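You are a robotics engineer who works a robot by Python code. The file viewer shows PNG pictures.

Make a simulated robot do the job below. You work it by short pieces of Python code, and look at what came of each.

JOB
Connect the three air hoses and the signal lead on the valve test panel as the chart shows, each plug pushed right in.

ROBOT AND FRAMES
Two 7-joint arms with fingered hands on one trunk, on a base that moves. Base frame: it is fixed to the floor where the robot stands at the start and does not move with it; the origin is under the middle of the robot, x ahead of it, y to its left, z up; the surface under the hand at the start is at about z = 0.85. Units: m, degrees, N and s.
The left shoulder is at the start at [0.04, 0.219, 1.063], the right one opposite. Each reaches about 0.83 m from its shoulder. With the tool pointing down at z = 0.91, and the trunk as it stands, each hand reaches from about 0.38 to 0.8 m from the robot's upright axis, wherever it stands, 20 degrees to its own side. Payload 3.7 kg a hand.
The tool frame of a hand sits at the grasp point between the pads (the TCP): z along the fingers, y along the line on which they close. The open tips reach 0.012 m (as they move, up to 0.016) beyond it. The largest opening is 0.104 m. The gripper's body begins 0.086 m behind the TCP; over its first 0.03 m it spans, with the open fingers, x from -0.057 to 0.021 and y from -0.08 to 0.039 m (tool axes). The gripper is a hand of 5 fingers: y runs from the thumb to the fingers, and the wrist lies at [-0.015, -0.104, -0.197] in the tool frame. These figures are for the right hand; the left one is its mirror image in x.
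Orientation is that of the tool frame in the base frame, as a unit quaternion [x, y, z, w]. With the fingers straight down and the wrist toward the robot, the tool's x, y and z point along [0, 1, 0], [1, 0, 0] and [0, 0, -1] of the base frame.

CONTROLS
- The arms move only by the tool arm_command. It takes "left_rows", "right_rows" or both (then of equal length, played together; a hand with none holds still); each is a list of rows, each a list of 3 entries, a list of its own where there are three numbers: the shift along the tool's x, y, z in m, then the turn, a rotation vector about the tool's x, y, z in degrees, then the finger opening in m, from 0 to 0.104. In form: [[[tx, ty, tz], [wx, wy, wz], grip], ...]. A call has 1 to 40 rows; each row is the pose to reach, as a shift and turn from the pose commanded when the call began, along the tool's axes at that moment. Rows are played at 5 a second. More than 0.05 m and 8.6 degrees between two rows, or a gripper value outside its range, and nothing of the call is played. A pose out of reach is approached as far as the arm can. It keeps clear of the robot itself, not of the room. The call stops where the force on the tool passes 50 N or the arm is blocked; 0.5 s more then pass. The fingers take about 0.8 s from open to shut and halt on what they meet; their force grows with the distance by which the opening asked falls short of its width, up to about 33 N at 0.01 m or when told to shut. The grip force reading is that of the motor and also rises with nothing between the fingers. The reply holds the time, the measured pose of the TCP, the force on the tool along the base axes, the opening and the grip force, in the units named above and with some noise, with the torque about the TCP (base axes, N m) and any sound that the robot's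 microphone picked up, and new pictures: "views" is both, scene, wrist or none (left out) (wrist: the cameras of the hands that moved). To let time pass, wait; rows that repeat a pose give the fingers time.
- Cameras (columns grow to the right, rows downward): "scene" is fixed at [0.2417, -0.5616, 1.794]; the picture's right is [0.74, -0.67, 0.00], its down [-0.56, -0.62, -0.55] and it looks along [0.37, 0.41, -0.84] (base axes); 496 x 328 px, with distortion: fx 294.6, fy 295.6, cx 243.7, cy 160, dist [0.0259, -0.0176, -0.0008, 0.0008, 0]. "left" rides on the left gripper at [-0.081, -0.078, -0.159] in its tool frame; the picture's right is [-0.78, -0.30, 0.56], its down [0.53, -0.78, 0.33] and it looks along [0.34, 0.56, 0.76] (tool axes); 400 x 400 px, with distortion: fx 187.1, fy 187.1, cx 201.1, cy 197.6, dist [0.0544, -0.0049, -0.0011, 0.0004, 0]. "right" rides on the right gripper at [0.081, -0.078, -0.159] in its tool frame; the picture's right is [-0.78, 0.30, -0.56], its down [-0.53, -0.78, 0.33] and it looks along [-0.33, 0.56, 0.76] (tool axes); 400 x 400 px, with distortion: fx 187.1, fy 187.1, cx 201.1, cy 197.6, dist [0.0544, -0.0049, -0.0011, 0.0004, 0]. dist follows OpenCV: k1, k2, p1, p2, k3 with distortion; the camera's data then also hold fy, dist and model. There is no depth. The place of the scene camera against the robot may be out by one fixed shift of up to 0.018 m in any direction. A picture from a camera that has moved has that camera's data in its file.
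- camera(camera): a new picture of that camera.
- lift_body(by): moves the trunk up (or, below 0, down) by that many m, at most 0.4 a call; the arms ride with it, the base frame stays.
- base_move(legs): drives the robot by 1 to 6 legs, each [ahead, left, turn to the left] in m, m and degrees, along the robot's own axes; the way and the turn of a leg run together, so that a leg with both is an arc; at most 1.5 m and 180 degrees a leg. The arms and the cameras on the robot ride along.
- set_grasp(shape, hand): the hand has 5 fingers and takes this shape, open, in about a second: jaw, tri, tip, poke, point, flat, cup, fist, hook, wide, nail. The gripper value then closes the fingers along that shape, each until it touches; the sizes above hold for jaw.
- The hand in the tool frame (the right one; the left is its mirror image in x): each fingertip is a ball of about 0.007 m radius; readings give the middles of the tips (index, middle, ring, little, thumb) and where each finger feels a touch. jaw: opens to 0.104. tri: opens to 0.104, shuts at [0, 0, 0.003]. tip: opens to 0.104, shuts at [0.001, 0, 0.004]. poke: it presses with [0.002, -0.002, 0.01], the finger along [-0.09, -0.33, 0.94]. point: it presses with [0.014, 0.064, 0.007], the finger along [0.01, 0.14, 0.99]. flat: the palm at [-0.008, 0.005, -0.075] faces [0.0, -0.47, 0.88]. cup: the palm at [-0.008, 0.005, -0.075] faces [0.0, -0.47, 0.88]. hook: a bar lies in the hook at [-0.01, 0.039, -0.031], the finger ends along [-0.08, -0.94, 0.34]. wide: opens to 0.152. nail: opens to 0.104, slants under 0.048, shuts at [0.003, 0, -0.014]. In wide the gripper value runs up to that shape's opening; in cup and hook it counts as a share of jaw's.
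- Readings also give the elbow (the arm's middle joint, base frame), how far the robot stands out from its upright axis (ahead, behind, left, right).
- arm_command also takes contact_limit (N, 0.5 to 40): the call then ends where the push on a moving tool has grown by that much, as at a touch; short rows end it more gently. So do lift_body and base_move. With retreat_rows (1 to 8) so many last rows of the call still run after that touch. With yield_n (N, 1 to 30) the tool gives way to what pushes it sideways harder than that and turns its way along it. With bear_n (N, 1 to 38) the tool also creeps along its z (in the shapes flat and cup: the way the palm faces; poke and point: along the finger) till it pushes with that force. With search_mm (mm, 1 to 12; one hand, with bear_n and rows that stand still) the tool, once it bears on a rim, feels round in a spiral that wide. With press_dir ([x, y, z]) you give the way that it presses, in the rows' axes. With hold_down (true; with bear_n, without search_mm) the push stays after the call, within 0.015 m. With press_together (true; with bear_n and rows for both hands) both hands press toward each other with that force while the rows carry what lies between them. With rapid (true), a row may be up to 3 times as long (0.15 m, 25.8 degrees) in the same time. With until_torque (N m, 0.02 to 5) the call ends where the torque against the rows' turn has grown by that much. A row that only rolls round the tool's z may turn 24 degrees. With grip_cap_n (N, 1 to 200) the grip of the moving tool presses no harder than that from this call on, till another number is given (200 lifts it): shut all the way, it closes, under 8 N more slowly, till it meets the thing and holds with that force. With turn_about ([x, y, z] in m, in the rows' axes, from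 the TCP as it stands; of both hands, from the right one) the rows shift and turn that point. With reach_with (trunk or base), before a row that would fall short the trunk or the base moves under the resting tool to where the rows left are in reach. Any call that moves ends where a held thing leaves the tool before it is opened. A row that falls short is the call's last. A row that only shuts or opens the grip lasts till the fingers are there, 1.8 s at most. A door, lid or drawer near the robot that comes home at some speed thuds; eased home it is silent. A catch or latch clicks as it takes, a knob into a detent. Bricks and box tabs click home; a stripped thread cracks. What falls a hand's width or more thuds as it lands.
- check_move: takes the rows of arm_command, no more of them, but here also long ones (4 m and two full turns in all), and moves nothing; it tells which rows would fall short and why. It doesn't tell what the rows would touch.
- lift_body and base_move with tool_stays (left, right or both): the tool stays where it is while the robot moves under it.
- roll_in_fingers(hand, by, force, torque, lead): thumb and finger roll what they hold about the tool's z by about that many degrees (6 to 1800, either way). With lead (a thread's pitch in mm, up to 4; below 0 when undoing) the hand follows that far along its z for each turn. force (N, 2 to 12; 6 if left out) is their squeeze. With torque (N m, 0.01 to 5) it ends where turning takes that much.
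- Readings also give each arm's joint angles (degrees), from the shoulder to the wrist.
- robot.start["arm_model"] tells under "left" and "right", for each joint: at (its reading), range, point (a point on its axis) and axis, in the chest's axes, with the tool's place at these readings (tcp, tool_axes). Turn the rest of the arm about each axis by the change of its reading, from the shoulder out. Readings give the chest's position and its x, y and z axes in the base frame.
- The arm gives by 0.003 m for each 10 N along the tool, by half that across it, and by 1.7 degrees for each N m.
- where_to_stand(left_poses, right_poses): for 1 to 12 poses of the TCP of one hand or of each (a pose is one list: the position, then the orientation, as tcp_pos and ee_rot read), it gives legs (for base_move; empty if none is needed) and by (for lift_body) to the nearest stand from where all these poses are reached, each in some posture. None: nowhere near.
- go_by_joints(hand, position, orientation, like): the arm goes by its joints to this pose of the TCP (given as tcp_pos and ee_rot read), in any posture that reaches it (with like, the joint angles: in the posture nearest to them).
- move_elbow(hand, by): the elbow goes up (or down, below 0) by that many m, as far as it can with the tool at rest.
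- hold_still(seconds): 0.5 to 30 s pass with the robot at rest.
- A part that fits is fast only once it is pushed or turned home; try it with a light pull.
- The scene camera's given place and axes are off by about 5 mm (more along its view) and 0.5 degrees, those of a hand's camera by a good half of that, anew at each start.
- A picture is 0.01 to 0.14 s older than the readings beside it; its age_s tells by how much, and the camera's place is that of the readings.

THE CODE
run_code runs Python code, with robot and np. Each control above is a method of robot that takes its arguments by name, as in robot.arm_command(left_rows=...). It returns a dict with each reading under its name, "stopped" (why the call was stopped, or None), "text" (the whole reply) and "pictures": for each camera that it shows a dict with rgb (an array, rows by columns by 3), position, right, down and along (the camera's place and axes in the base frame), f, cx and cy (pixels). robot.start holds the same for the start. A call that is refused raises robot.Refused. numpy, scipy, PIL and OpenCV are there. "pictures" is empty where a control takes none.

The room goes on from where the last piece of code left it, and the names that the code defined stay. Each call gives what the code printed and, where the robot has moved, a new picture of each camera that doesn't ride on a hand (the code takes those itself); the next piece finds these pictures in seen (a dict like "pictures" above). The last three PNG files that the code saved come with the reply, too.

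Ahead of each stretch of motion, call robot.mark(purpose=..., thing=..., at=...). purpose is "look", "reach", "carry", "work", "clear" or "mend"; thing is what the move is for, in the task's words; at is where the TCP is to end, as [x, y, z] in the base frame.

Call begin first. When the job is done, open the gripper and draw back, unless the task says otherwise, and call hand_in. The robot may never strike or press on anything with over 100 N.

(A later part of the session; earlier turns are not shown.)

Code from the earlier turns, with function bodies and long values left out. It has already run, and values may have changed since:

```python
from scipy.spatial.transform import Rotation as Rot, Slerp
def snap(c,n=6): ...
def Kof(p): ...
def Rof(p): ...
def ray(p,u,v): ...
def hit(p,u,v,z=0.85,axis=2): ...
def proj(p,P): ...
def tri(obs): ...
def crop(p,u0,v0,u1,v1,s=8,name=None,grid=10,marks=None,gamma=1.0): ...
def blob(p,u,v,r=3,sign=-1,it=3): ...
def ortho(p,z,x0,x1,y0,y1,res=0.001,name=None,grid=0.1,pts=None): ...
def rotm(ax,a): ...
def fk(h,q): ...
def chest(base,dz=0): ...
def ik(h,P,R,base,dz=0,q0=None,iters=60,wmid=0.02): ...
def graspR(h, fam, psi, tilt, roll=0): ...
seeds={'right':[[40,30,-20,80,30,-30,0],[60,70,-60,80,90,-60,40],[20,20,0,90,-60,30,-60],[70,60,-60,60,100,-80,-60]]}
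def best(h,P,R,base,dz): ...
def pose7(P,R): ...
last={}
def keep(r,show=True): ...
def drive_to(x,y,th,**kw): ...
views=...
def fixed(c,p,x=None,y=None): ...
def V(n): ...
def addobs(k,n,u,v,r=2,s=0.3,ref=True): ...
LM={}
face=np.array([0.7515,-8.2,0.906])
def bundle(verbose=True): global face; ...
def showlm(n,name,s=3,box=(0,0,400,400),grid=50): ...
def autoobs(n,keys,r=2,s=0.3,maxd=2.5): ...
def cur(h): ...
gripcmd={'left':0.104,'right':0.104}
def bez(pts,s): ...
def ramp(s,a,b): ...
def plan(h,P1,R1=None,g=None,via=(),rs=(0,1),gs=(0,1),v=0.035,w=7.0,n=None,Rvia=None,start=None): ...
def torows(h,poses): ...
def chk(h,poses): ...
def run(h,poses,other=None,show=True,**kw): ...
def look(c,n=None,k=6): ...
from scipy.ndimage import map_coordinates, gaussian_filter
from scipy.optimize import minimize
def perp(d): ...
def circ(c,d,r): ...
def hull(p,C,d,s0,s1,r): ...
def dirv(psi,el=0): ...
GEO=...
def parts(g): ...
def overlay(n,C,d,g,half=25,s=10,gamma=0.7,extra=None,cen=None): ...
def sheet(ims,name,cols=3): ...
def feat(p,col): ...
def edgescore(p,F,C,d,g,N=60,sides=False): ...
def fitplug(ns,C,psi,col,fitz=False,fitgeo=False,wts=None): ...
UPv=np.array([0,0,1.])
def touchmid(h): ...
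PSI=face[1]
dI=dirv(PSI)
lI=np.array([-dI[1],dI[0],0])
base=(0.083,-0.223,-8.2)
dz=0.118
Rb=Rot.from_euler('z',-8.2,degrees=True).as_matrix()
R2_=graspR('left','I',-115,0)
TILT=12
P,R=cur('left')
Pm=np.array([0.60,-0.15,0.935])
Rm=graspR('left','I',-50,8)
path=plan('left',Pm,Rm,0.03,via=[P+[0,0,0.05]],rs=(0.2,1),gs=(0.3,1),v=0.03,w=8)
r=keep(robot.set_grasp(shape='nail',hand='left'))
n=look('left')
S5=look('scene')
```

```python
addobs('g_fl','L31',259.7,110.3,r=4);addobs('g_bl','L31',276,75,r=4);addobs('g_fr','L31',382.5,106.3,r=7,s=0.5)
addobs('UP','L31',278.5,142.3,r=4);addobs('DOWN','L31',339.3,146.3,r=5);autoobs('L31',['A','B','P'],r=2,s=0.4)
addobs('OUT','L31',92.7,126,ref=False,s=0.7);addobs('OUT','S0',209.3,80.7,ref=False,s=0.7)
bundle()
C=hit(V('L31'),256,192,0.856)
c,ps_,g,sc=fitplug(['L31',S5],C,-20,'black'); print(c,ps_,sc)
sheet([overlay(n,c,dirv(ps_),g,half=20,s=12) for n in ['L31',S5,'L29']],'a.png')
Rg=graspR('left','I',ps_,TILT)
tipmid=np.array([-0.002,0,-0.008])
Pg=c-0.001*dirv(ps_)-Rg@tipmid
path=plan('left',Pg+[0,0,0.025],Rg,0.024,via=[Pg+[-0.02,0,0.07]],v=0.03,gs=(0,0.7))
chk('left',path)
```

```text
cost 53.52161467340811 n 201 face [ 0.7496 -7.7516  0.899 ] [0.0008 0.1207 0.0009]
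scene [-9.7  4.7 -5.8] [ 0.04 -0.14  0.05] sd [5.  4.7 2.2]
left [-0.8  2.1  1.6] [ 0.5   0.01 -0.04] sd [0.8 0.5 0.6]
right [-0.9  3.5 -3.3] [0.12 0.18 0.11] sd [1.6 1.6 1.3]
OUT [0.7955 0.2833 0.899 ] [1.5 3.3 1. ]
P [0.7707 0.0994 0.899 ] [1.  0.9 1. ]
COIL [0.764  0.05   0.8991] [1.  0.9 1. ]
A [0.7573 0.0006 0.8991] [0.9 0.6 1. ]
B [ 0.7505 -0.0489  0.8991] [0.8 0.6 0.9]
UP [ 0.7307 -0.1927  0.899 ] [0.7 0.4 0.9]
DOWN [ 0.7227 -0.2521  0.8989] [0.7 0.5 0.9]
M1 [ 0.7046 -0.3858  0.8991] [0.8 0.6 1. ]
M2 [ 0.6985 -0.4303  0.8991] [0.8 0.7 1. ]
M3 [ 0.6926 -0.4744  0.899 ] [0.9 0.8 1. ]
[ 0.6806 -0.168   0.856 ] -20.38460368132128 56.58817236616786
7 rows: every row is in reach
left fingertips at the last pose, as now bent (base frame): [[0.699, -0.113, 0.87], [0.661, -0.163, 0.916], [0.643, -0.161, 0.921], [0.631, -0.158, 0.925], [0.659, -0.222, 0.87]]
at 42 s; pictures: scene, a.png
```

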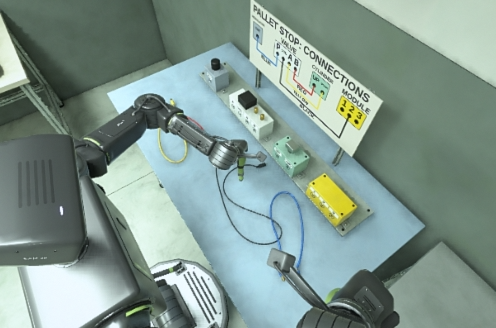

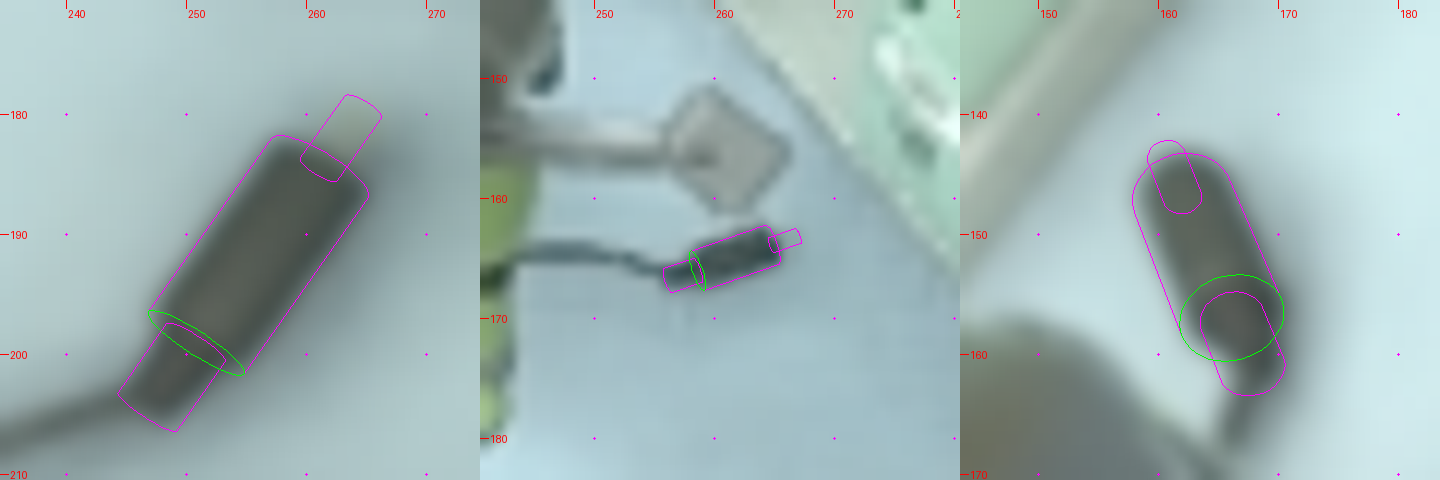

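```python
GEO['black'].update(r=0.006,L=0.025)
C1,psi1=c,ps_; d1=dirv(psi1)
r=run('left',path); print(r['left_fingertips'])
n=look('left'); print(n)
def tipsW(h):
    P,R=cur(h); return [P+R@np.array(last[h+'_fingertips'][i]) for i in (0,4)]
print(tipsW('left'))
c,ps_,g,sc=fitplug([n],C1,psi1,'black'); print(c,ps_,sc)
overlay(n,c,dirv(ps_),g,half=50,s=10,extra=tipsW('left'),gamma=0.55).save('a.png')
```

```text
t 46.0 stopped: None
  left [0.6781, -0.1659, 0.8731] F [0.8, 0.4, -1.2] T [-0.04, 0.04, -0.02] w 0.027 gf 4.7 q [69.0, 15.7, -79.9, 74.7, 35.0, -106.9, 134.7]
  right [0.4015, -0.6132, 1.2576] F [0.4, 0.4, 0.1] T [-0.03, 0.02, 0.0] w 0.1038 gf 0.0 q [101.5, 68.3, -42.8, 111.5, 89.7, -114.9, 39.3]
  >> left joints allow a turn about the tool's z of: [120.0, -80.0]
  err [-1.3  1.7  0.3] [0.  0.1 0.3] elbow [0.4476, 0.0153, 1.0789]
[[-0.0023, 0.0191, -0.0142], [0.0074, -0.0031, -0.0468], [0.0256, -0.0069, -0.0546], [0.0368, -0.0088, -0.0621], [-0.0023, -0.0222, -0.0152]]
L33
[array([ 0.684 , -0.1477,  0.8875]), array([ 0.6697, -0.1865,  0.8884])]
[ 0.6805 -0.1672  0.856 ] -22.30908814427659 31.318464031075848
at 46 s; pictures: scene, a.png
```

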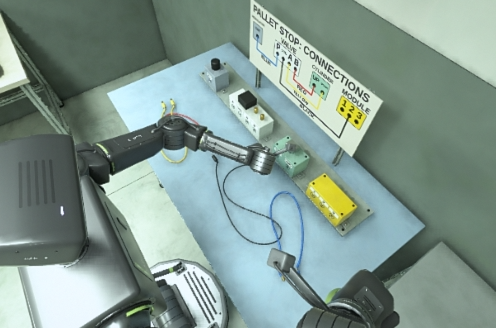

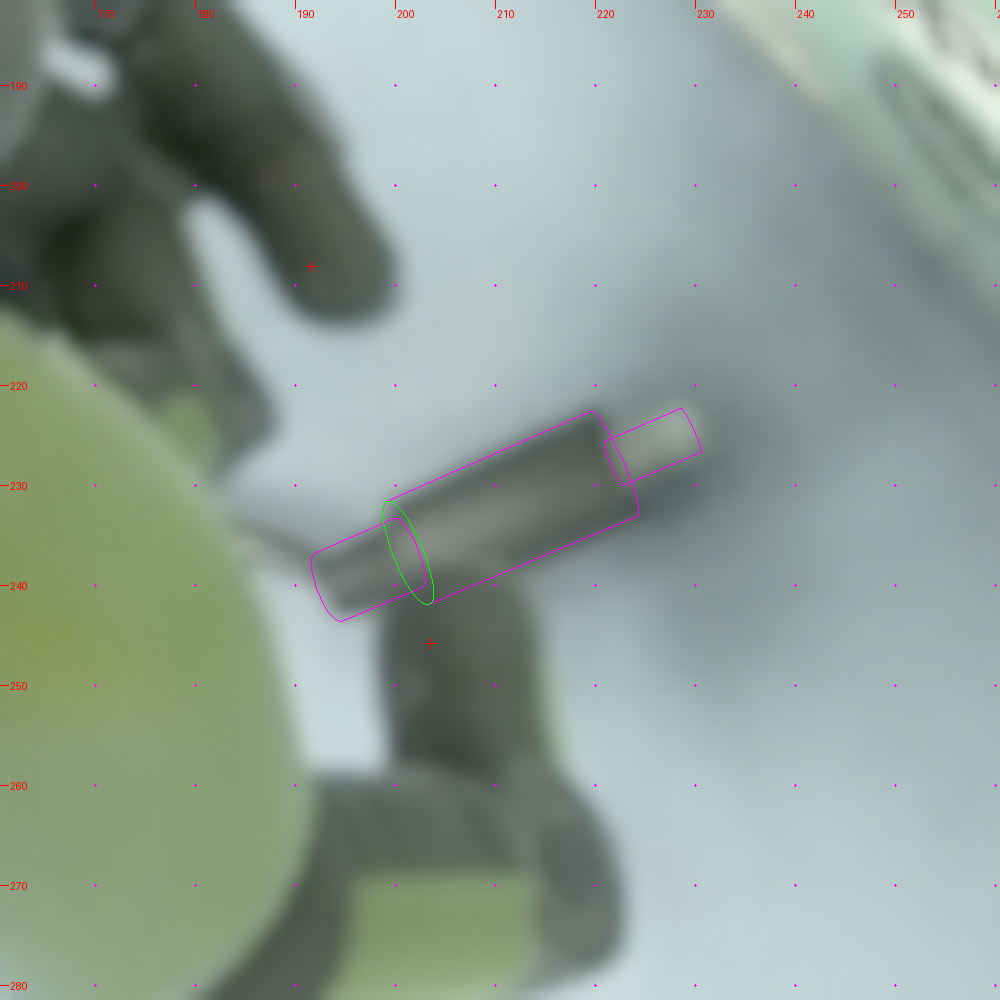

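```python
C1,psi1=c,-21.5; d1=dirv(psi1)
Rg=graspR('left','I',psi1,TILT)
tipmid=np.array([-0.0023,-0.001,-0.0147])
Pg=C1-0.001*d1-Rg@tipmid
run('left',plan('left',Pg+[0,0,0.008],Rg,0.024,v=0.015),show=False)
r=run('left',[(Pg+[0,0,0.008-0.0015*i],Rg,0.024) for i in range(1,11)],contact_limit=2.5); print(r['left_fingertips'],tipsW('left'))
n=look('left'); a=overlay(n,C1,d1,GEO['black'],half=40,s=9,extra=tipsW('left'),gamma=0.55)
P,R=cur('left')
if r['stopped'] and tipsW('left')[0][2]<0.864:
    r=run('left',[(P,R,0.0)]*2,bear_n=3,press_dir=[float(a) for a in R.T@[0,0,-1]],grip_cap_n=5); print(r['left_fingertips'],tipsW('left'))
n=look('left'); b=overlay(n,C1,d1,GEO['black'],half=40,s=9,extra=tipsW('left'),gamma=0.55)
sheet([a,b],'a.png')
```

```text
t 49.0 stopped: stopped in row 7 (left hand): the force on the tool changed by as much as was asked; the commanded pose now lies on the row's line, as far along as the tool got
  left [0.6802, -0.1665, 0.8434] F [-0.2, -0.2, 1.2] T [-0.02, -0.06, 0.0] w 0.0239 gf 0.0 q [66.3, 15.2, -80.8, 72.4, 32.7, -102.7, 134.3]
  right [0.4017, -0.6131, 1.2576] F [1.0, 0.3, -0.4] T [0.01, -0.01, 0.01] w 0.1038 gf 0.0 q [101.5, 68.3, -42.8, 111.5, 89.7, -114.9, 39.3]
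  >> left_touch: [-, -, -, -, [0.0017, -0.022, -0.0076]]
  >> left joints allow a turn about the tool's z of: [130.0, -70.0]
  >> stopped in row 7 (left hand): the force on the tool changed by as much as was asked; the commanded pose now lies on the row's line, as far along as the tool got
  err [-0.5 -0.3  9.3] [-0.1 -0.1 -0.2] elbow [0.4463, 0.0136, 1.0635]
[[-0.0023, 0.0191, -0.0142], [0.0074, -0.0031, -0.0468], [0.0256, -0.0069, -0.0546], [0.0368, -0.0088, -0.0621], [-0.0023, -0.0199, -0.0153]] [array([ 0.6866, -0.1485,  0.8578]), array([ 0.6719, -0.1846,  0.8588])]
t 50.3 stopped: None
  left [0.6791, -0.1677, 0.8423] F [0.5, -0.8, 1.0] T [0.04, 0.02, -0.01] w 0.0099 gf 4.0 q [66.2, 15.1, -80.8, 72.5, 32.6, -102.8, 134.4]
  right [0.4015, -0.6132, 1.2576] F [0.3, 0.2, 0.0] T [0.0, -0.01, -0.02] w 0.1038 gf 0.0 q [101.5, 68.3, -42.8, 111.5, 89.7, -114.9, 39.3]
  >> left_mean force: [0.11, -0.31, 1.68]
  >> left_touch: [[-0.0022, 0.0069, -0.0132], -, -, -, [-0.0034, -0.0078, -0.0148]]
  >> right_mean force: [0.2, -0.27, -0.17]
  >> left joints allow a turn about the tool's z of: [130.0, -70.0]
  err [-1.1 -1.2 -1.1] [0. 0. 0.] elbow [0.4472, 0.0118, 1.0628]
[[-0.0026, 0.0108, -0.0135], [0.0074, -0.0026, -0.051], [0.0248, -0.0066, -0.059], [0.036, -0.0077, -0.0644], [-0.0035, -0.0143, -0.0159]] [array([ 0.6828, -0.1576,  0.856 ]), array([ 0.6739, -0.181 ,  0.8586])]
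at 50 s; pictures: scene, a.png
```

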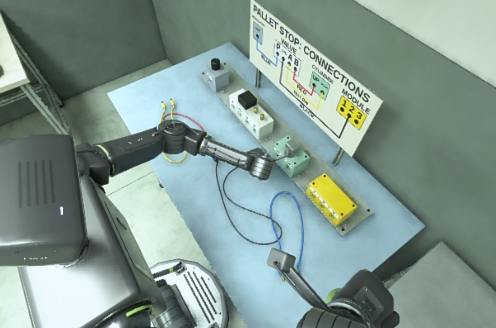

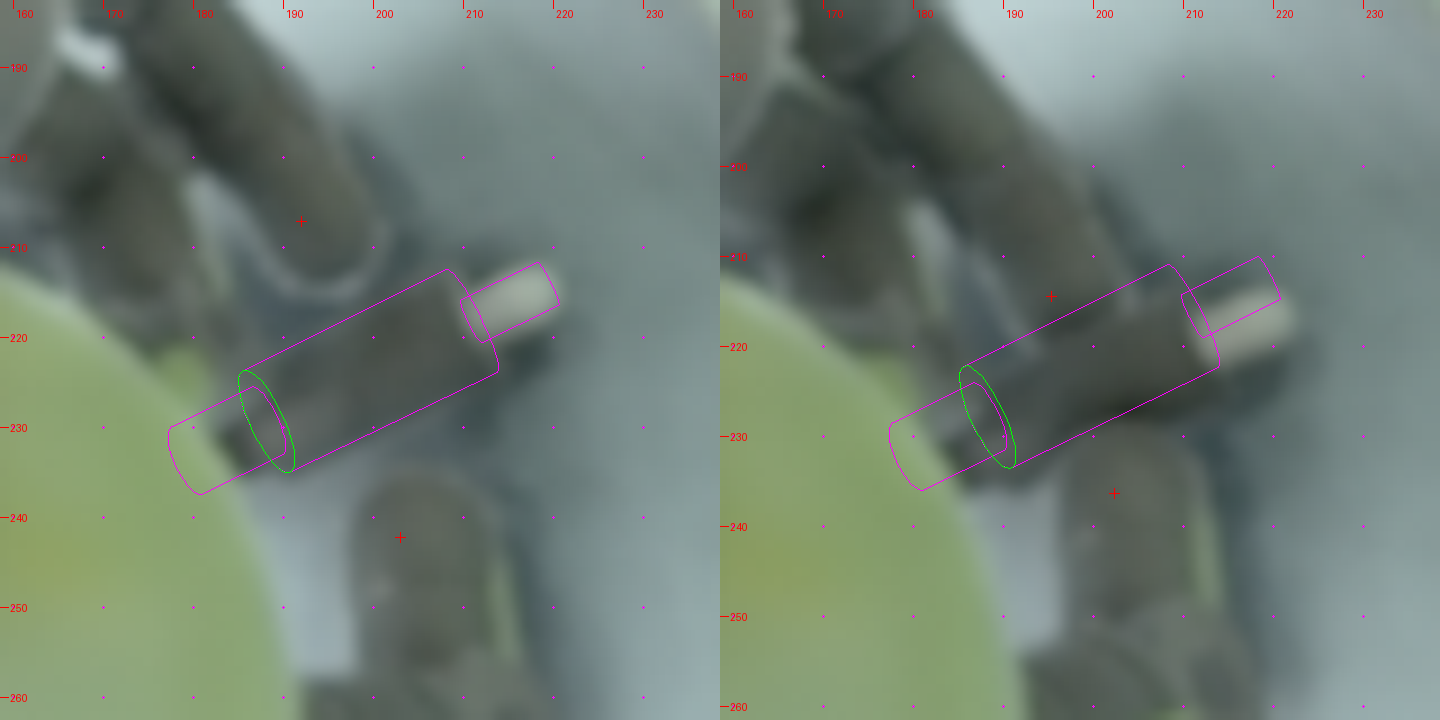

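```python
robot.mark(purpose="carry",thing="signal lead plug to COIL",at=[0.748,0.052,0.885])
P,R=cur('left')
r=run('left',[(P+[0,0,z],R,0.0) for z in [0.005,0.013,0.021,0.029,0.037,0.045]]); print(r['left_fingertips'])
n=look('left'); print(n)
def inhand_guess(h):
    P,R=cur(h); a,b=touchmid(h); return P+R@((a+b)/2)
Cc=inhand_guess('left')+0.001*d1
overlay(n,Cc,d1,GEO['black'],half=40,s=12,extra=tipsW('left'),gamma=0.55).save('a.png')
```

```text
t 52.4 stopped: None
  left [0.6819, -0.1664, 0.8868] F [0.0, -0.1, 0.3] T [0.0, 0.02, 0.04] w 0.0082 gf 3.2 q [69.4, 16.3, -78.1, 76.3, 34.2, -107.9, 132.5]
  right [0.4015, -0.6132, 1.2576] F [-0.1, -0.6, -0.5] T [-0.01, -0.04, 0.02] w 0.1038 gf 0.0 q [101.5, 68.4, -42.8, 111.5, 89.7, -114.9, 39.3]
  >> left_touch: [[0.001, 0.0052, -0.0079], -, -, -, [0.0015, -0.009, -0.008]]
  >> left joints allow a turn about the tool's z of: [120.0, -80.0]
  err [ 2.8  1.3 -0.5] [0. 0. 0.] elbow [0.4499, 0.0219, 1.0817]
[[-0.0024, 0.0095, -0.013], [0.0075, -0.0025, -0.0538], [0.0247, -0.0063, -0.0624], [0.0354, -0.007, -0.0672], [-0.0038, -0.0136, -0.0145]]
L36
at 52 s; pictures: scene, a.png
```

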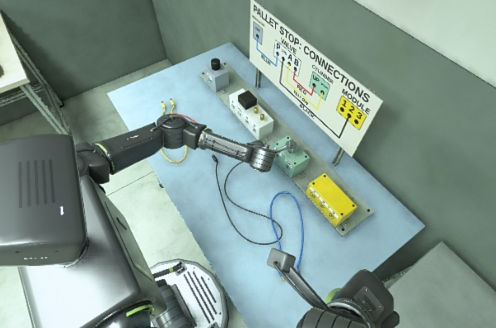

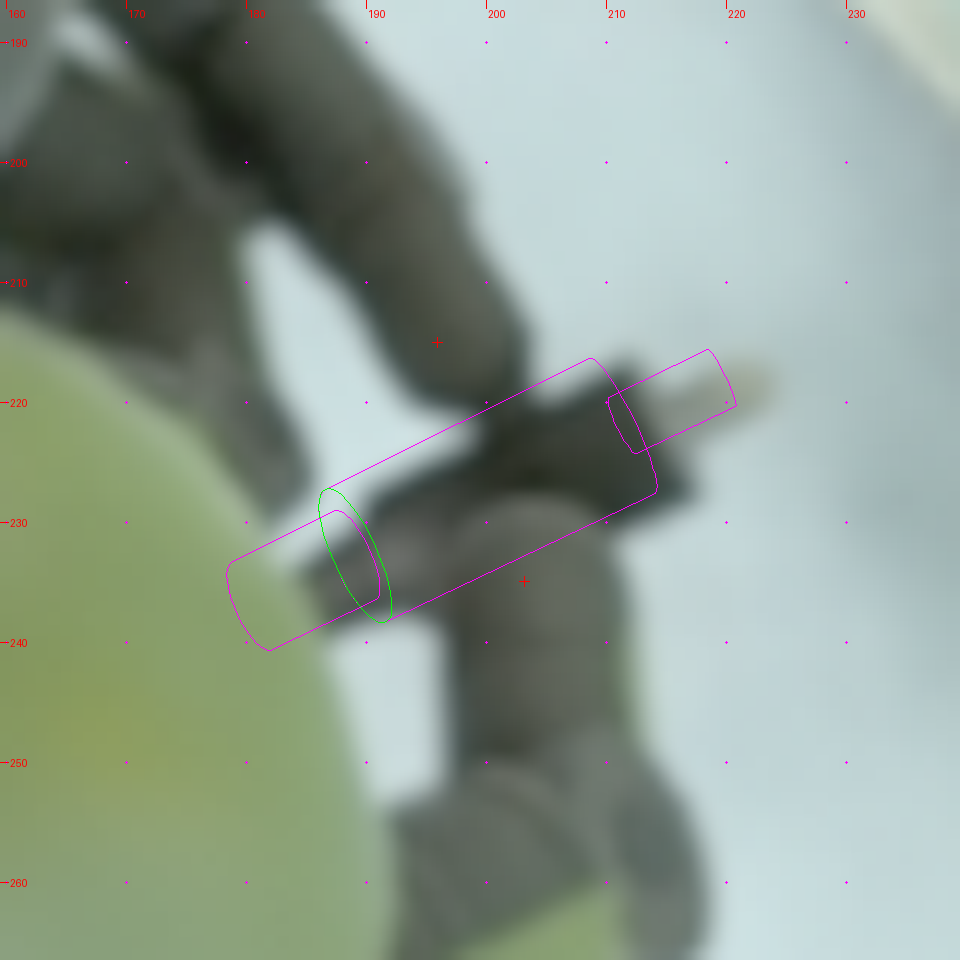

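```python
def toolcam(n):
    # corrected camera of view n expressed in the tool frame (fixed mount)
    c,p=views[n]; q=dict(p); t,Rm=MOUNT2[c]; q['position']=t; q['right'],q['down'],q['along']=Rm.T
    return fixed(c,q)
# nominal mounts: average over many readings
def mountnow(h,p):
    P,R=cur(h); U,_,Vt=np.linalg.svd(Rof(p)); return R.T@(p['position']-P),R.T@(U@Vt).T
print(mountnow('left',views['L36'][1]))
Rn=np.array([[-0.7772,-0.2957,0.5554],[0.5333,-0.7781,0.3319],[0.3341,0.5541,0.7625]]).T
U,_,Vt=np.linalg.svd(Rn); Rn=U@Vt
Mx=np.diag([-1,1,1.]); Rr=Mx@Rn@np.diag([-1,1,1.])
MOUNT2={'left':(np.array([-0.0812,-0.0782,-0.1588]),Rn),'right':(np.array([0.0812,-0.0782,-0.1588]),Rr)}
print(Rr)
def axisT(h,pitch,yaw):
    s=-1 if h=='left' else 1
    return np.array([s*np.cos(np.radians(pitch))*np.cos(np.radians(yaw)),np.sin(np.radians(yaw)),np.sin(np.radians(pitch))*np.cos(np.radians(yaw))])
ims=[]
for n in ['L34','L35','L36']:
    ims.append(crop(views[n][1],175,200,235,250,8,None,grid=5,gamma=0.5))
sheet(ims,'a.png')
crop(views['L36'][1],178,205,230,245,24,'b.png',grid=2,gamma=0.6)
p=toolcam('L36')
for z in [-0.0145,-0.011,-0.008,-0.005]:
    C=np.array([-0.003,-0.002,z]); d=axisT('left',12,0); print(z,proj(p,[C-d*0.0125,C,C+d*0.0125,C+d*0.0215]).ravel())
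```

```text
(array([-0.081 , -0.0793, -0.1596]), array([[-0.7785,  0.5306,  0.3352],
       [-0.2939, -0.7801,  0.5524],
       [ 0.5546,  0.3315,  0.7632]]))
[[-0.7772 -0.5333 -0.3341]
 [ 0.2957 -0.7781  0.5541]
 [-0.5554  0.3319  0.7625]]
-0.0145 [187.2467 231.3761 198.6656 225.7918 210.3547 220.0876 218.9542 215.899 ]
-0.011 [189.456  232.0498 200.7296 226.5579 212.2684 220.9497 220.756  216.8327]
-0.008 [191.2984 232.612  202.4506 227.197  213.8638 221.6685 222.2579 217.6111]
-0.005 [193.0953 233.1607 204.129  227.8205 215.4195 222.3696 223.7222 218.37  ]
at 52 s; pictures: a.png, b.png
```

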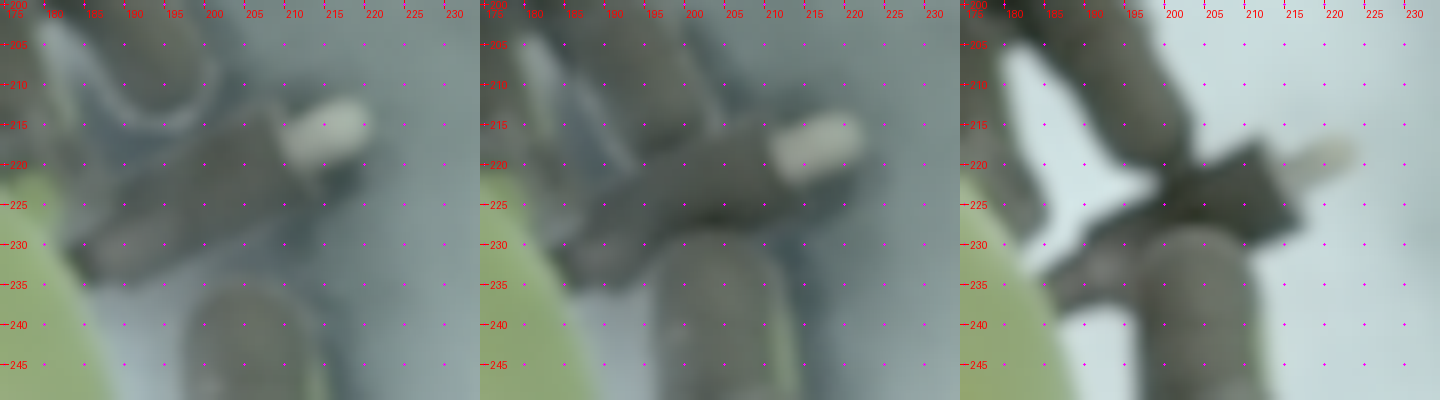

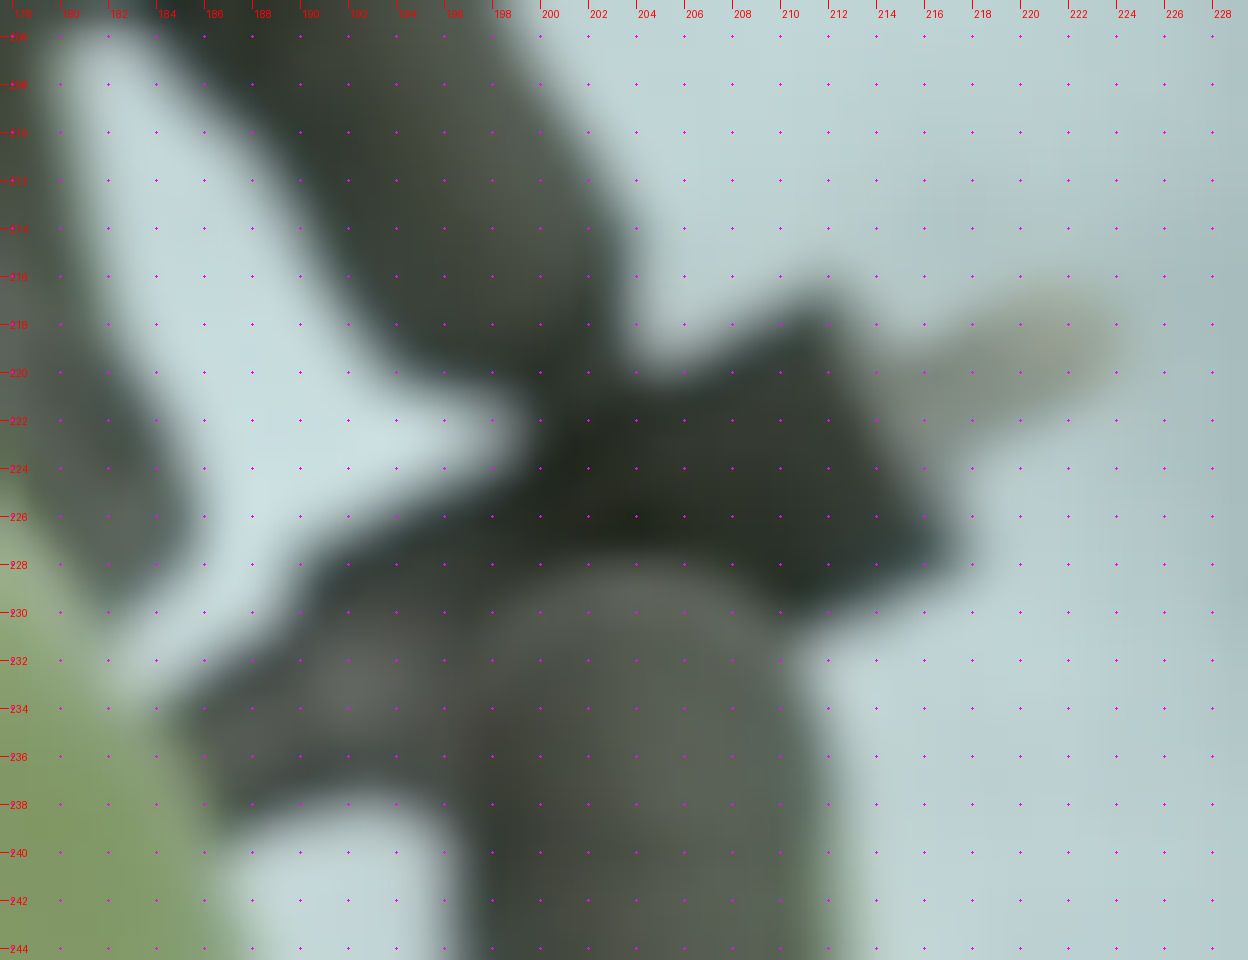

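```python
ims=[crop(views['L36'][1],175,200,235,250,10,None,grid=5,gamma=0.5)]
r=keep(robot.hold_still(seconds=1.0)); print(r['left_fingertips'])
n=look('left'); ims.append(crop(views[n][1],175,200,235,250,10,None,grid=5,gamma=0.5))
sheet(ims,'a.png')
```

```text
t 53.4 stopped: None
  left [0.6819, -0.1663, 0.8867] F [-0.3, 0.6, -0.4] T [-0.02, 0.02, -0.03] w 0.0082 gf 3.1 q [69.4, 16.3, -78.1, 76.2, 34.2, -107.9, 132.5]
  right [0.4016, -0.6132, 1.2576] F [0.6, 0.1, -0.9] T [0.0, 0.0, 0.01] w 0.1038 gf 0.1 q [101.5, 68.4, -42.8, 111.5, 89.7, -114.9, 39.3]
  >> left_mean force: [0.19, 0.04, -0.08]
  >> left_touch: [[0.0006, 0.0052, -0.0082], -, -, -, [0.0009, -0.0094, -0.0082]]
  >> right_mean force: [-0.15, 0.02, -0.15]
[[-0.0024, 0.0095, -0.013], [0.0075, -0.0025, -0.0538], [0.0247, -0.0063, -0.0624], [0.0354, -0.007, -0.0672], [-0.0038, -0.0136, -0.0145]]
at 53 s; pictures: scene, a.png
```

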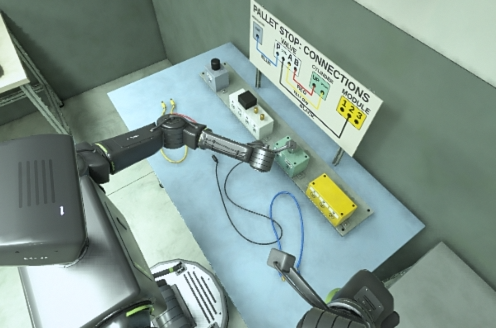

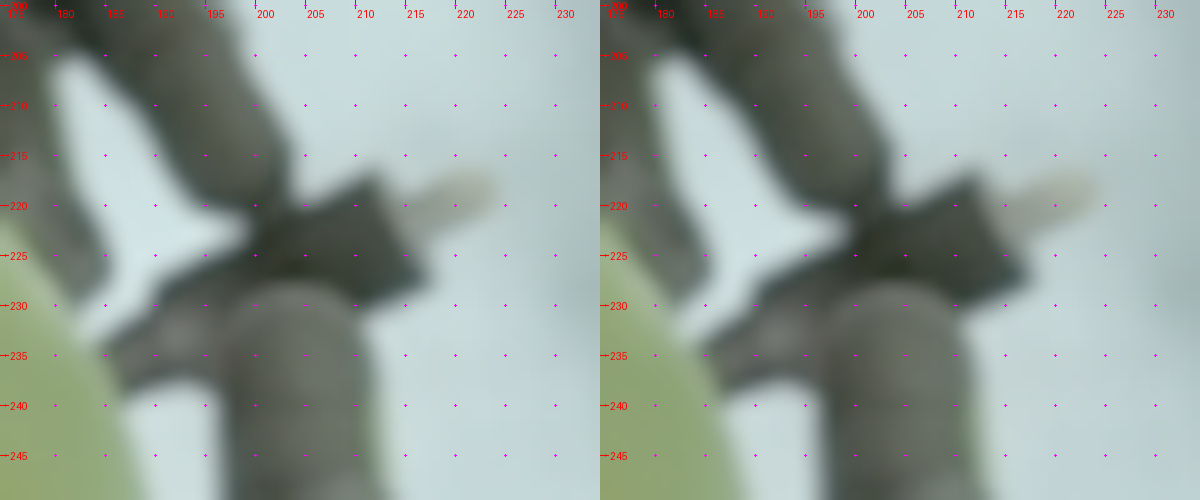

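```python
def fithand(n,h,col,pitch0=12,C0=None,name='a.png',sy=0.0006,sz=0.002,syaw=2.0,verbose=True):
    g=GEO['black' if col=='black' else 'hose']; p=toolcam(n); F=gaussian_filter(feat(p,col),0.4)
    a,b=touchmid(h); m=(a+b)/2; ft=last[h+'_fingertips']; ym=0.5*m[1]+0.25*(ft[0][1]+ft[4][1])
    if C0 is None: C0=np.array([(-1 if h=='left' else 1)*0.003,ym,m[2]])
    def un(x): return C0+x[:3]*1e-3,pitch0+2*x[3],x[4]
    def sc(x):
        C,pi,ya=un(x); return edgescore(p,F,C,axisT(h,pi,ya),g,N=100)
    best_=None
    for x0 in [np.zeros(5),np.r_[2,0,0,0,0.],np.r_[-2,0,0,0,0.],np.r_[0,0,3,0,0.],np.r_[0,0,-3,0,0.],np.r_[0,0,0,4,0.],np.r_[0,0,0,-4,0.]]:
        def f(x):
            C,pi,ya=un(x); return -sc(x)*3+0.5*(((C[1]-ym)/sy)**2+((C[2]-m[2])/sz)**2+(ya/syaw)**2+((pi-pitch0)/15)**2)
        s=minimize(f,x0,method='Nelder-Mead',options=dict(initial_simplex=np.vstack([x0,x0+np.eye(5)*1.0]),xatol=0.02,fatol=0.005,maxfev=500))
        if best_ is None or s.fun<best_.fun: best_=s
    C,pi,ya=un(best_.x); d=axisT(h,pi,ya)
    if verbose: print('in hand C',C,'pitch %.1f yaw %.1f'%(pi,ya),'score %.1f'%sc(best_.x),'touch mid',m,'tip',C+d*(g['L']/2+g['pl']))
    im=overlay(p,C,d,g,half=30,s=16,gamma=0.6)
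    if name: im.save(name)
    return C,d,im
Ch,dh,_=fithand('L37','left','black')
def poseFor(h,Ch,dh,g,port,gap,roll=0,off=(0,0)):
    # pose that puts the plug on the port's axis with its body's front face 'gap' before the block's face
    R0_=graspR(h,'I',PSI,0,roll); d0=R0_.T@dI
    Ra=Rot.align_vectors([d0],[dh])[0].as_matrix()
    R=R0_@Ra
    return LM[port]+lI*off[0]+UPv*off[1]-dI*(gap+g['L']/2)-R@Ch,R
PSI=face[1]; dI=dirv(PSI); lI=np.array([-dI[1],dI[0],0])
Pp,Rp=poseFor('left',Ch,dh,GEO['black'],'COIL',0.022); print(Pp,Rp@dh,dI)
P,R=cur('left')
path=plan('left',Pp,Rp,0.0,via=[P+[0,0.06,0.01],Pp-dI*0.04+[0,0,0.005]],v=0.022,w=3)
chk('left',path)
```

```text
in hand C [-0.0029 -0.0024 -0.0068] pitch 9.3 yaw -1.6 score 36.9 touch mid [ 0.0008 -0.0021 -0.0082] tip [-0.0241 -0.003  -0.0033]
[0.7283 0.0572 0.8918] [ 0.9909 -0.1349  0.    ] [ 0.9909 -0.1349  0.    ]
13 rows: every row is in reach
left fingertips at the last pose, as now bent (base frame): [[0.728, 0.066, 0.905], [0.709, 0.055, 0.944], [0.691, 0.054, 0.949], [0.679, 0.055, 0.952], [0.725, 0.043, 0.907]]
at 53 s; pictures: scene, a.png
```

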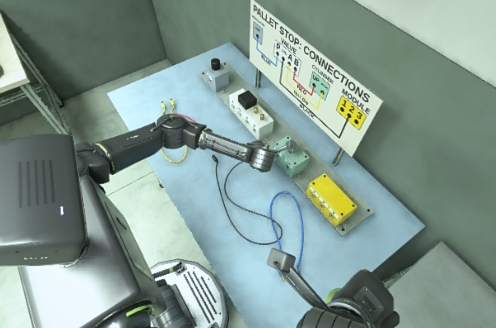

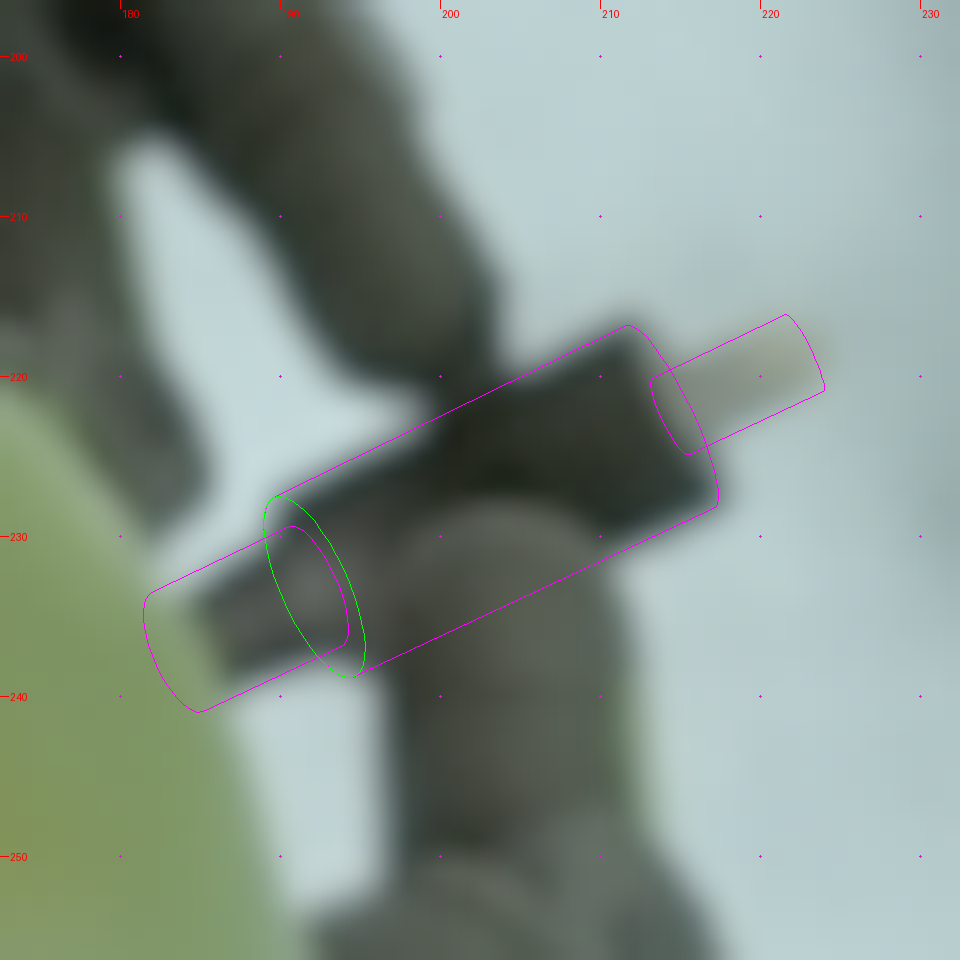

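```python
r=run('left',path); print(r['left_fingertips'])
n=look('left'); showlm(n,'b.png')
if last.get('left_touch') and r.get('left_touch'):
    Ch2,dh2,_=fithand(n,'left','black')
```

```text
t 56.4 stopped: stopped in row 13 (left hand): the held thing left the tool; the commanded pose is now the measured one
  left [0.7126, 0.049, 0.8928] F [0.7, -0.1, -0.3] T [-0.02, -0.02, -0.03] w 0.0 gf 1.6 q [69.6, 38.3, -74.3, 74.5, 38.6, -102.3, 124.6]
  right [0.4011, -0.6127, 1.2579] F [0.0, -0.6, 0.5] T [0.01, -0.04, 0.01] w 0.1038 gf 0.0 q [101.6, 68.3, -42.8, 111.4, 89.7, -115.0, 39.2]
  >> left joints allow a turn about the tool's z of: [100.0, -60.0]
  >> stopped in row 13 (left hand): the held thing left the tool; the commanded pose is now the measured one
  err [-15.7  -8.2   1. ] [-0.1  0.  -1.3] elbow [0.422, 0.1343, 1.0996]
[[-0.0036, 0.0047, -0.0133], [0.009, -0.0042, -0.0482], [0.0249, -0.0068, -0.0558], [0.036, -0.0084, -0.0617], [-0.003, -0.0076, -0.014]]
at 56 s; pictures: scene, b.png
```

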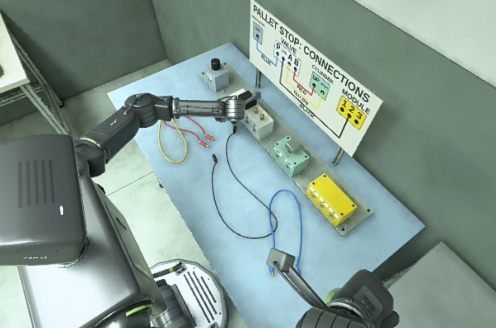

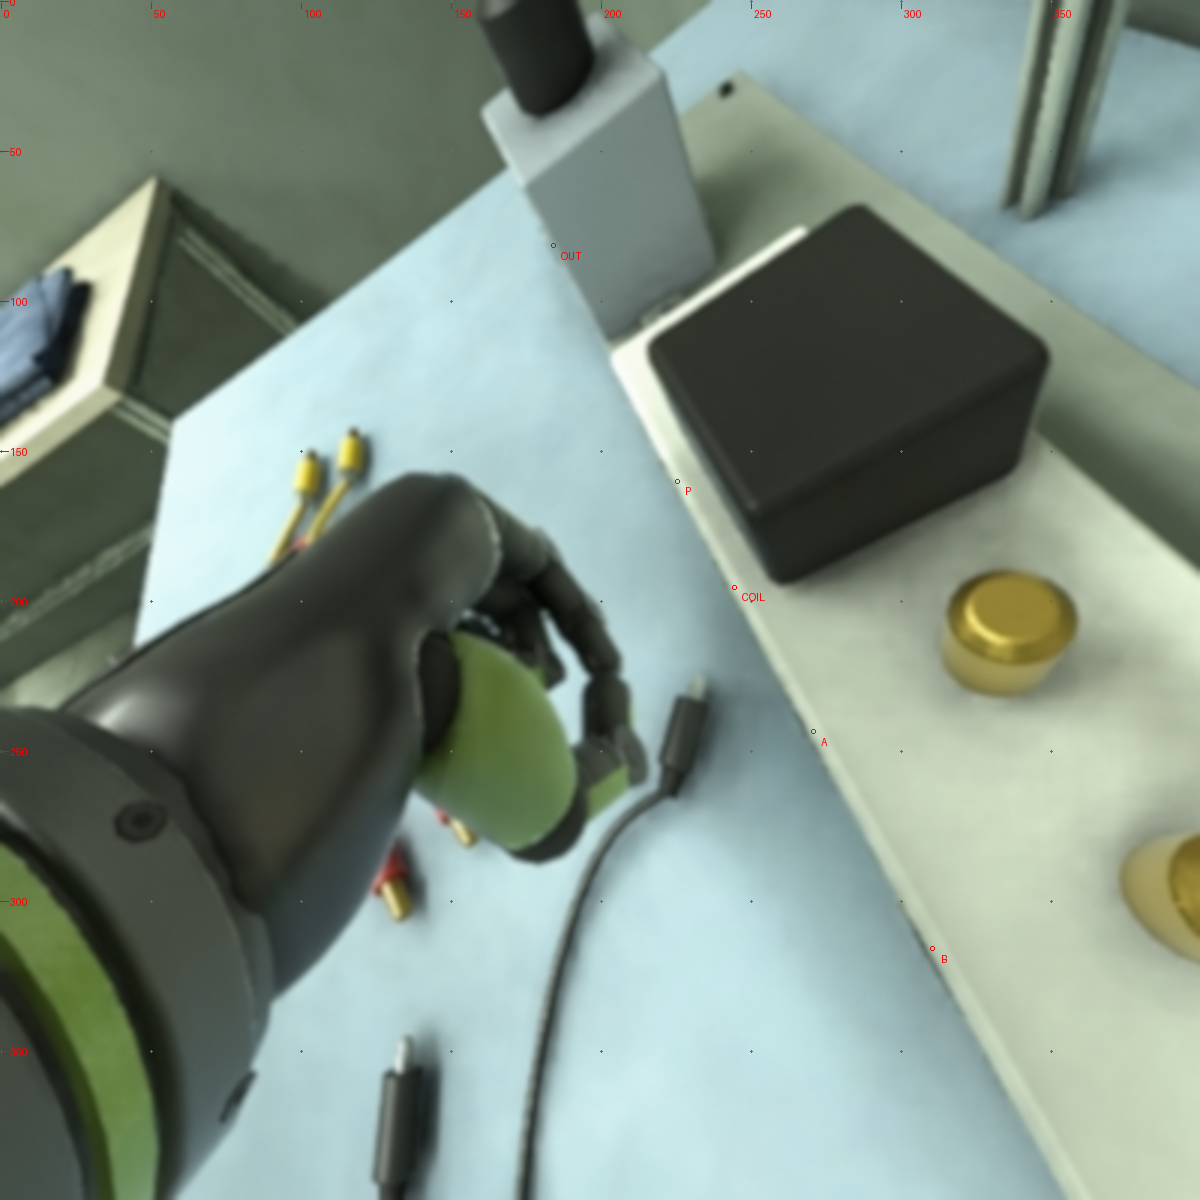

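```python
A=views['L36'][1]['rgb'].mean(2);B=views['L37'][1]['rgb'].mean(2)
def shift(A,B,box):
    u0,v0,u1,v1=box; gy,gx=np.gradient(A); s=np.s_[v0:v1,u0:u1]
    M=np.stack([gx[s].ravel(),gy[s].ravel(),A[s].ravel(),np.ones(A[s].size)],1)
    return -np.linalg.lstsq(M,(B-A)[s].ravel(),rcond=None)[0][:2]
print('plug',shift(A,B,(207,213,226,232)),'thumb',shift(A,B,(192,240,222,262)),'index',shift(A,B,(185,195,206,217)))
n='L38'; print(n in views)
C=hit(V(n),228,244,0.856)
S6=look('scene')
c,ps_,g,sc=fitplug([n],C,45,'black'); print(c,ps_,sc,'before face',(LM['COIL']-c)@dI)
sheet([overlay(k,c,dirv(ps_),g,half=25,s=12) for k in [n,S6]],'a.png')
ortho(V(S6),0.853,0.40,0.80,-0.60,0.20,0.00055,'c.png',grid=0.05)
for k,col,C,psi in [('red1','red',[0.622,0.07,0.857],-80),('red2','red',[0.584,0.06,0.857],-80)]:
    print(k,fitplug(['L17','R2','L0','S0'],np.array(C),psi,col,True,True))
print('blue b',fitplug(['L21','R3','L26','S0'],np.array([0.492,-0.524,0.857]),-123,'blue',True,True))
```

```text
plug [ 0.015  -0.0226] thumb [ 0.0063 -0.0005] index [0.0264 0.0296]
True
[0.7187 0.0342 0.856 ] 43.39048628071761 38.125477880141645 before face 0.042739999773058014
red1 (array([0.6129, 0.0713, 0.8585]), np.float64(-80.85769293360859), {'r': np.float64(0.0057454208408654756), 'L': np.float64(0.01950511295190422), 'pr': 0.004, 'pl': 0.018, 'fr': 0.004, 'fl': 0.01}, np.float64(104.50089267311614))
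red2 (array([0.5755, 0.0603, 0.8592]), np.float64(-78.35548290789757), {'r': np.float64(0.006237919092047524), 'L': np.float64(0.020438837048930077), 'pr': 0.004, 'pl': 0.018, 'fr': 0.004, 'fl': 0.01}, np.float64(109.17256636335391))
blue b (array([ 0.4831, -0.525 ,  0.8594]), np.float64(-126.08127893733283), {'r': np.float64(0.006124518528660478), 'L': np.float64(0.017091717082029848), 'pr': 0.004, 'pl': 0.018, 'fr': 0.004, 'fl': 0.01}, np.float64(114.34145487870155))
at 56 s; pictures: a.png, c.png
```

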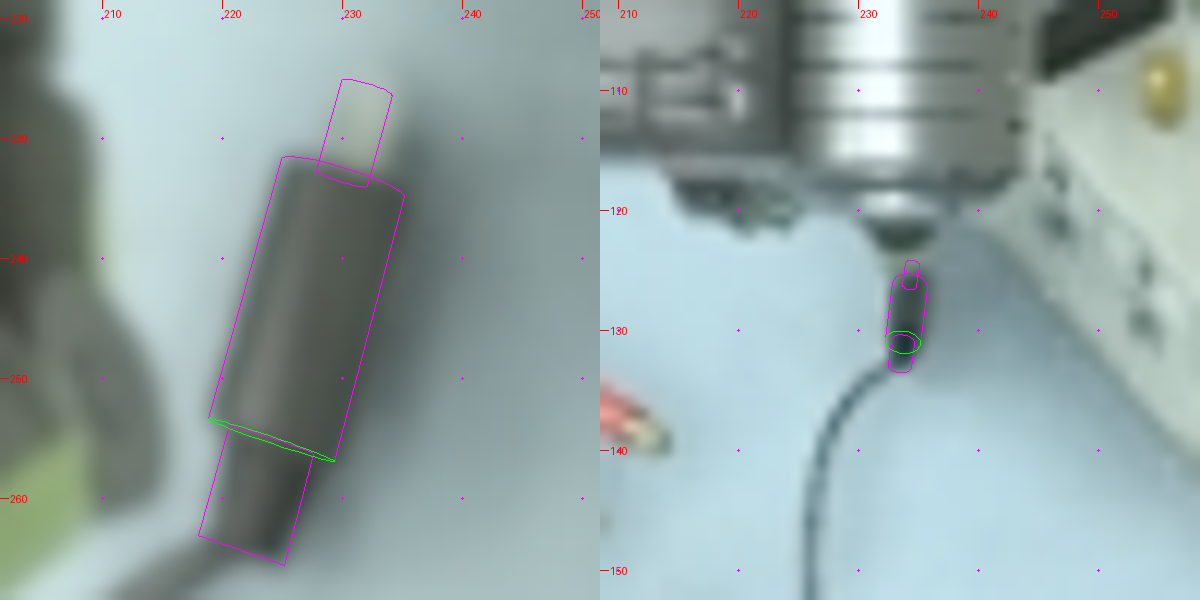

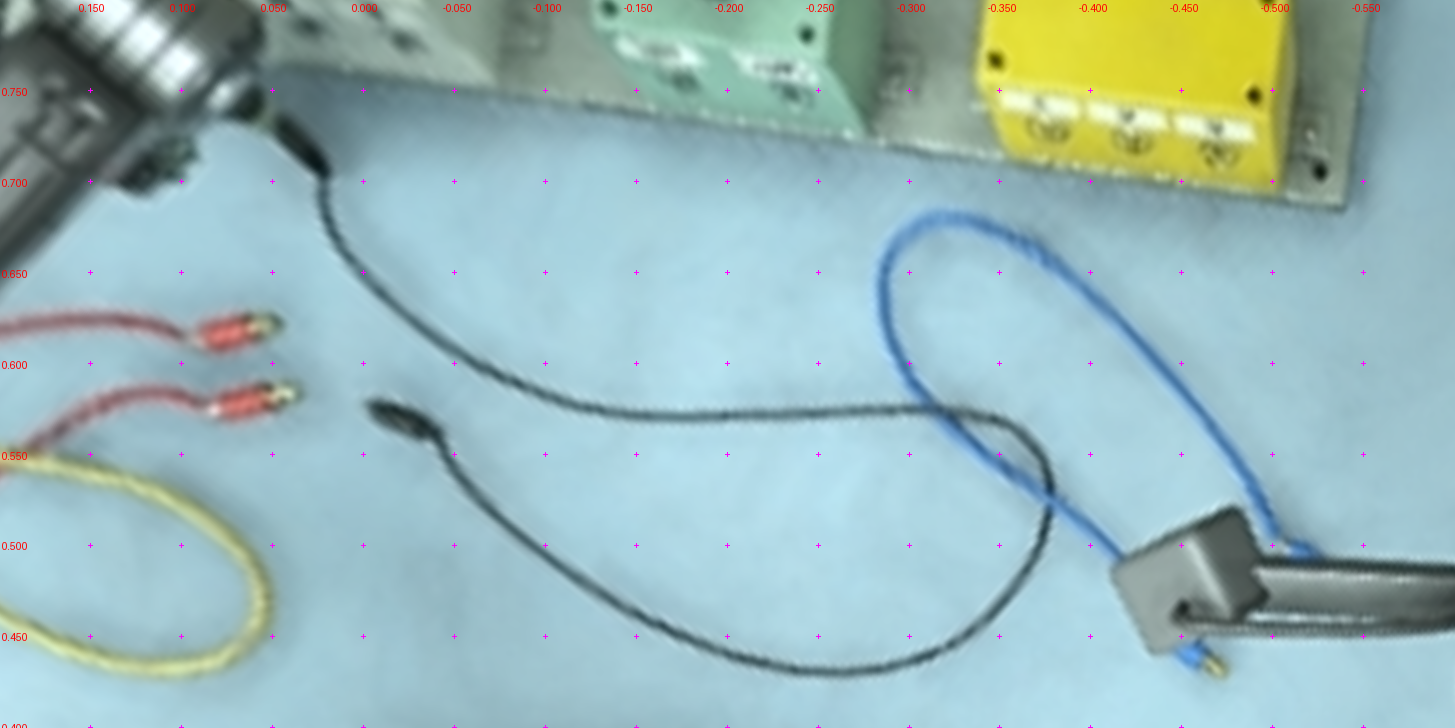

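```python
C1,psi1=c,ps_; d1=dirv(psi1)
tipmid=np.array([-0.0028,-0.001,-0.0145])
for ph,tl in [(28,6),(20,6)]:
    Rg=graspR('left','I',ph,tl)
    Pg=C1-0.002*d1-Rg@tipmid
    gripcmd['left']=0.02
    path=plan('left',Pg+[0,0,0.012],Rg,0.026,via=[Pg+[-0.003,0.003,0.05]],v=0.015,w=6,gs=(0,0.4),rs=(0,0.8))
    chk('left',path+[(Pg,Rg,0.026)])
```

```text
10 rows: every row is in reach
left fingertips at the last pose, as now bent (base frame): [[0.717, 0.038, 0.854], [0.707, 0.022, 0.887], [0.693, 0.012, 0.893], [0.684, 0.005, 0.898], [0.722, 0.026, 0.855]]
9 rows: every row is in reach
left fingertips at the last pose, as now bent (base frame): [[0.718, 0.038, 0.854], [0.705, 0.024, 0.887], [0.691, 0.016, 0.893], [0.68, 0.011, 0.898], [0.721, 0.026, 0.855]]
at 56 s; pictures: scene
```

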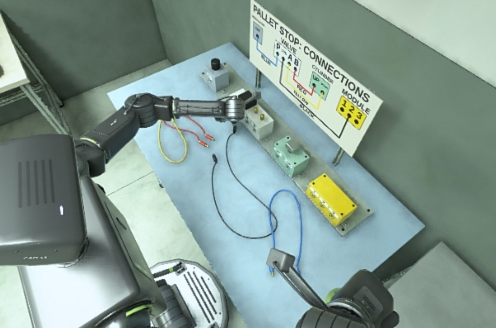

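```python
robot.mark(purpose="mend",thing="signal lead plug (pick up again)",at=[0.717,0.033,0.842])
Rg=graspR('left','I',27,6)
Pg=C1-0.002*d1-Rg@tipmid
path=plan('left',Pg+[0,0,0.014],Rg,0.026,via=[Pg+[-0.003,0.003,0.05]],v=0.015,w=6,gs=(0,0.4),rs=(0,0.8))
r=run('left',path,contact_limit=6)
print(r['left_fingertips'],tipsW('left'))
n=look('left'); showlm(n,'b.png',s=2)
c,ps_,g,sc=fitplug([n],C1,psi1,'black'); print(c,ps_,sc)
overlay(n,c,dirv(ps_),g,half=40,s=10,extra=tipsW('left'),gamma=0.55).save('a.png')
```

```text
t 59.0 stopped: None
  left [0.7154, 0.0336, 0.8543] F [-0.4, -0.1, 0.1] T [-0.03, 0.0, 0.03] w 0.0255 gf 0.0 q [71.2, 16.2, -68.9, 32.6, 38.7, -107.6, 138.9]
  right [0.4016, -0.6132, 1.2576] F [-0.3, -0.1, 0.0] T [0.0, 0.04, -0.01] w 0.1038 gf 0.0 q [101.6, 68.3, -42.8, 111.4, 89.7, -115.0, 39.2]
  >> left joints allow a turn about the tool's z of: [140.0, 0.0]
  err [-0.2  0.5 -1. ] [ 0.1 -0.2 -0. ] elbow [0.456, 0.0153, 1.0931]
[[-0.002, 0.0212, -0.0139], [0.0092, -0.0042, -0.0468], [0.0249, -0.0068, -0.0558], [0.036, -0.0084, -0.0617], [-0.0033, -0.02, -0.0145]] [array([0.7062, 0.0527, 0.8683]), array([0.726 , 0.0165, 0.8691])]
[0.7102 0.0301 0.856 ] 39.0425218782743 19.852781357385354
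at 59 s; pictures: scene, b.png, a.png
```

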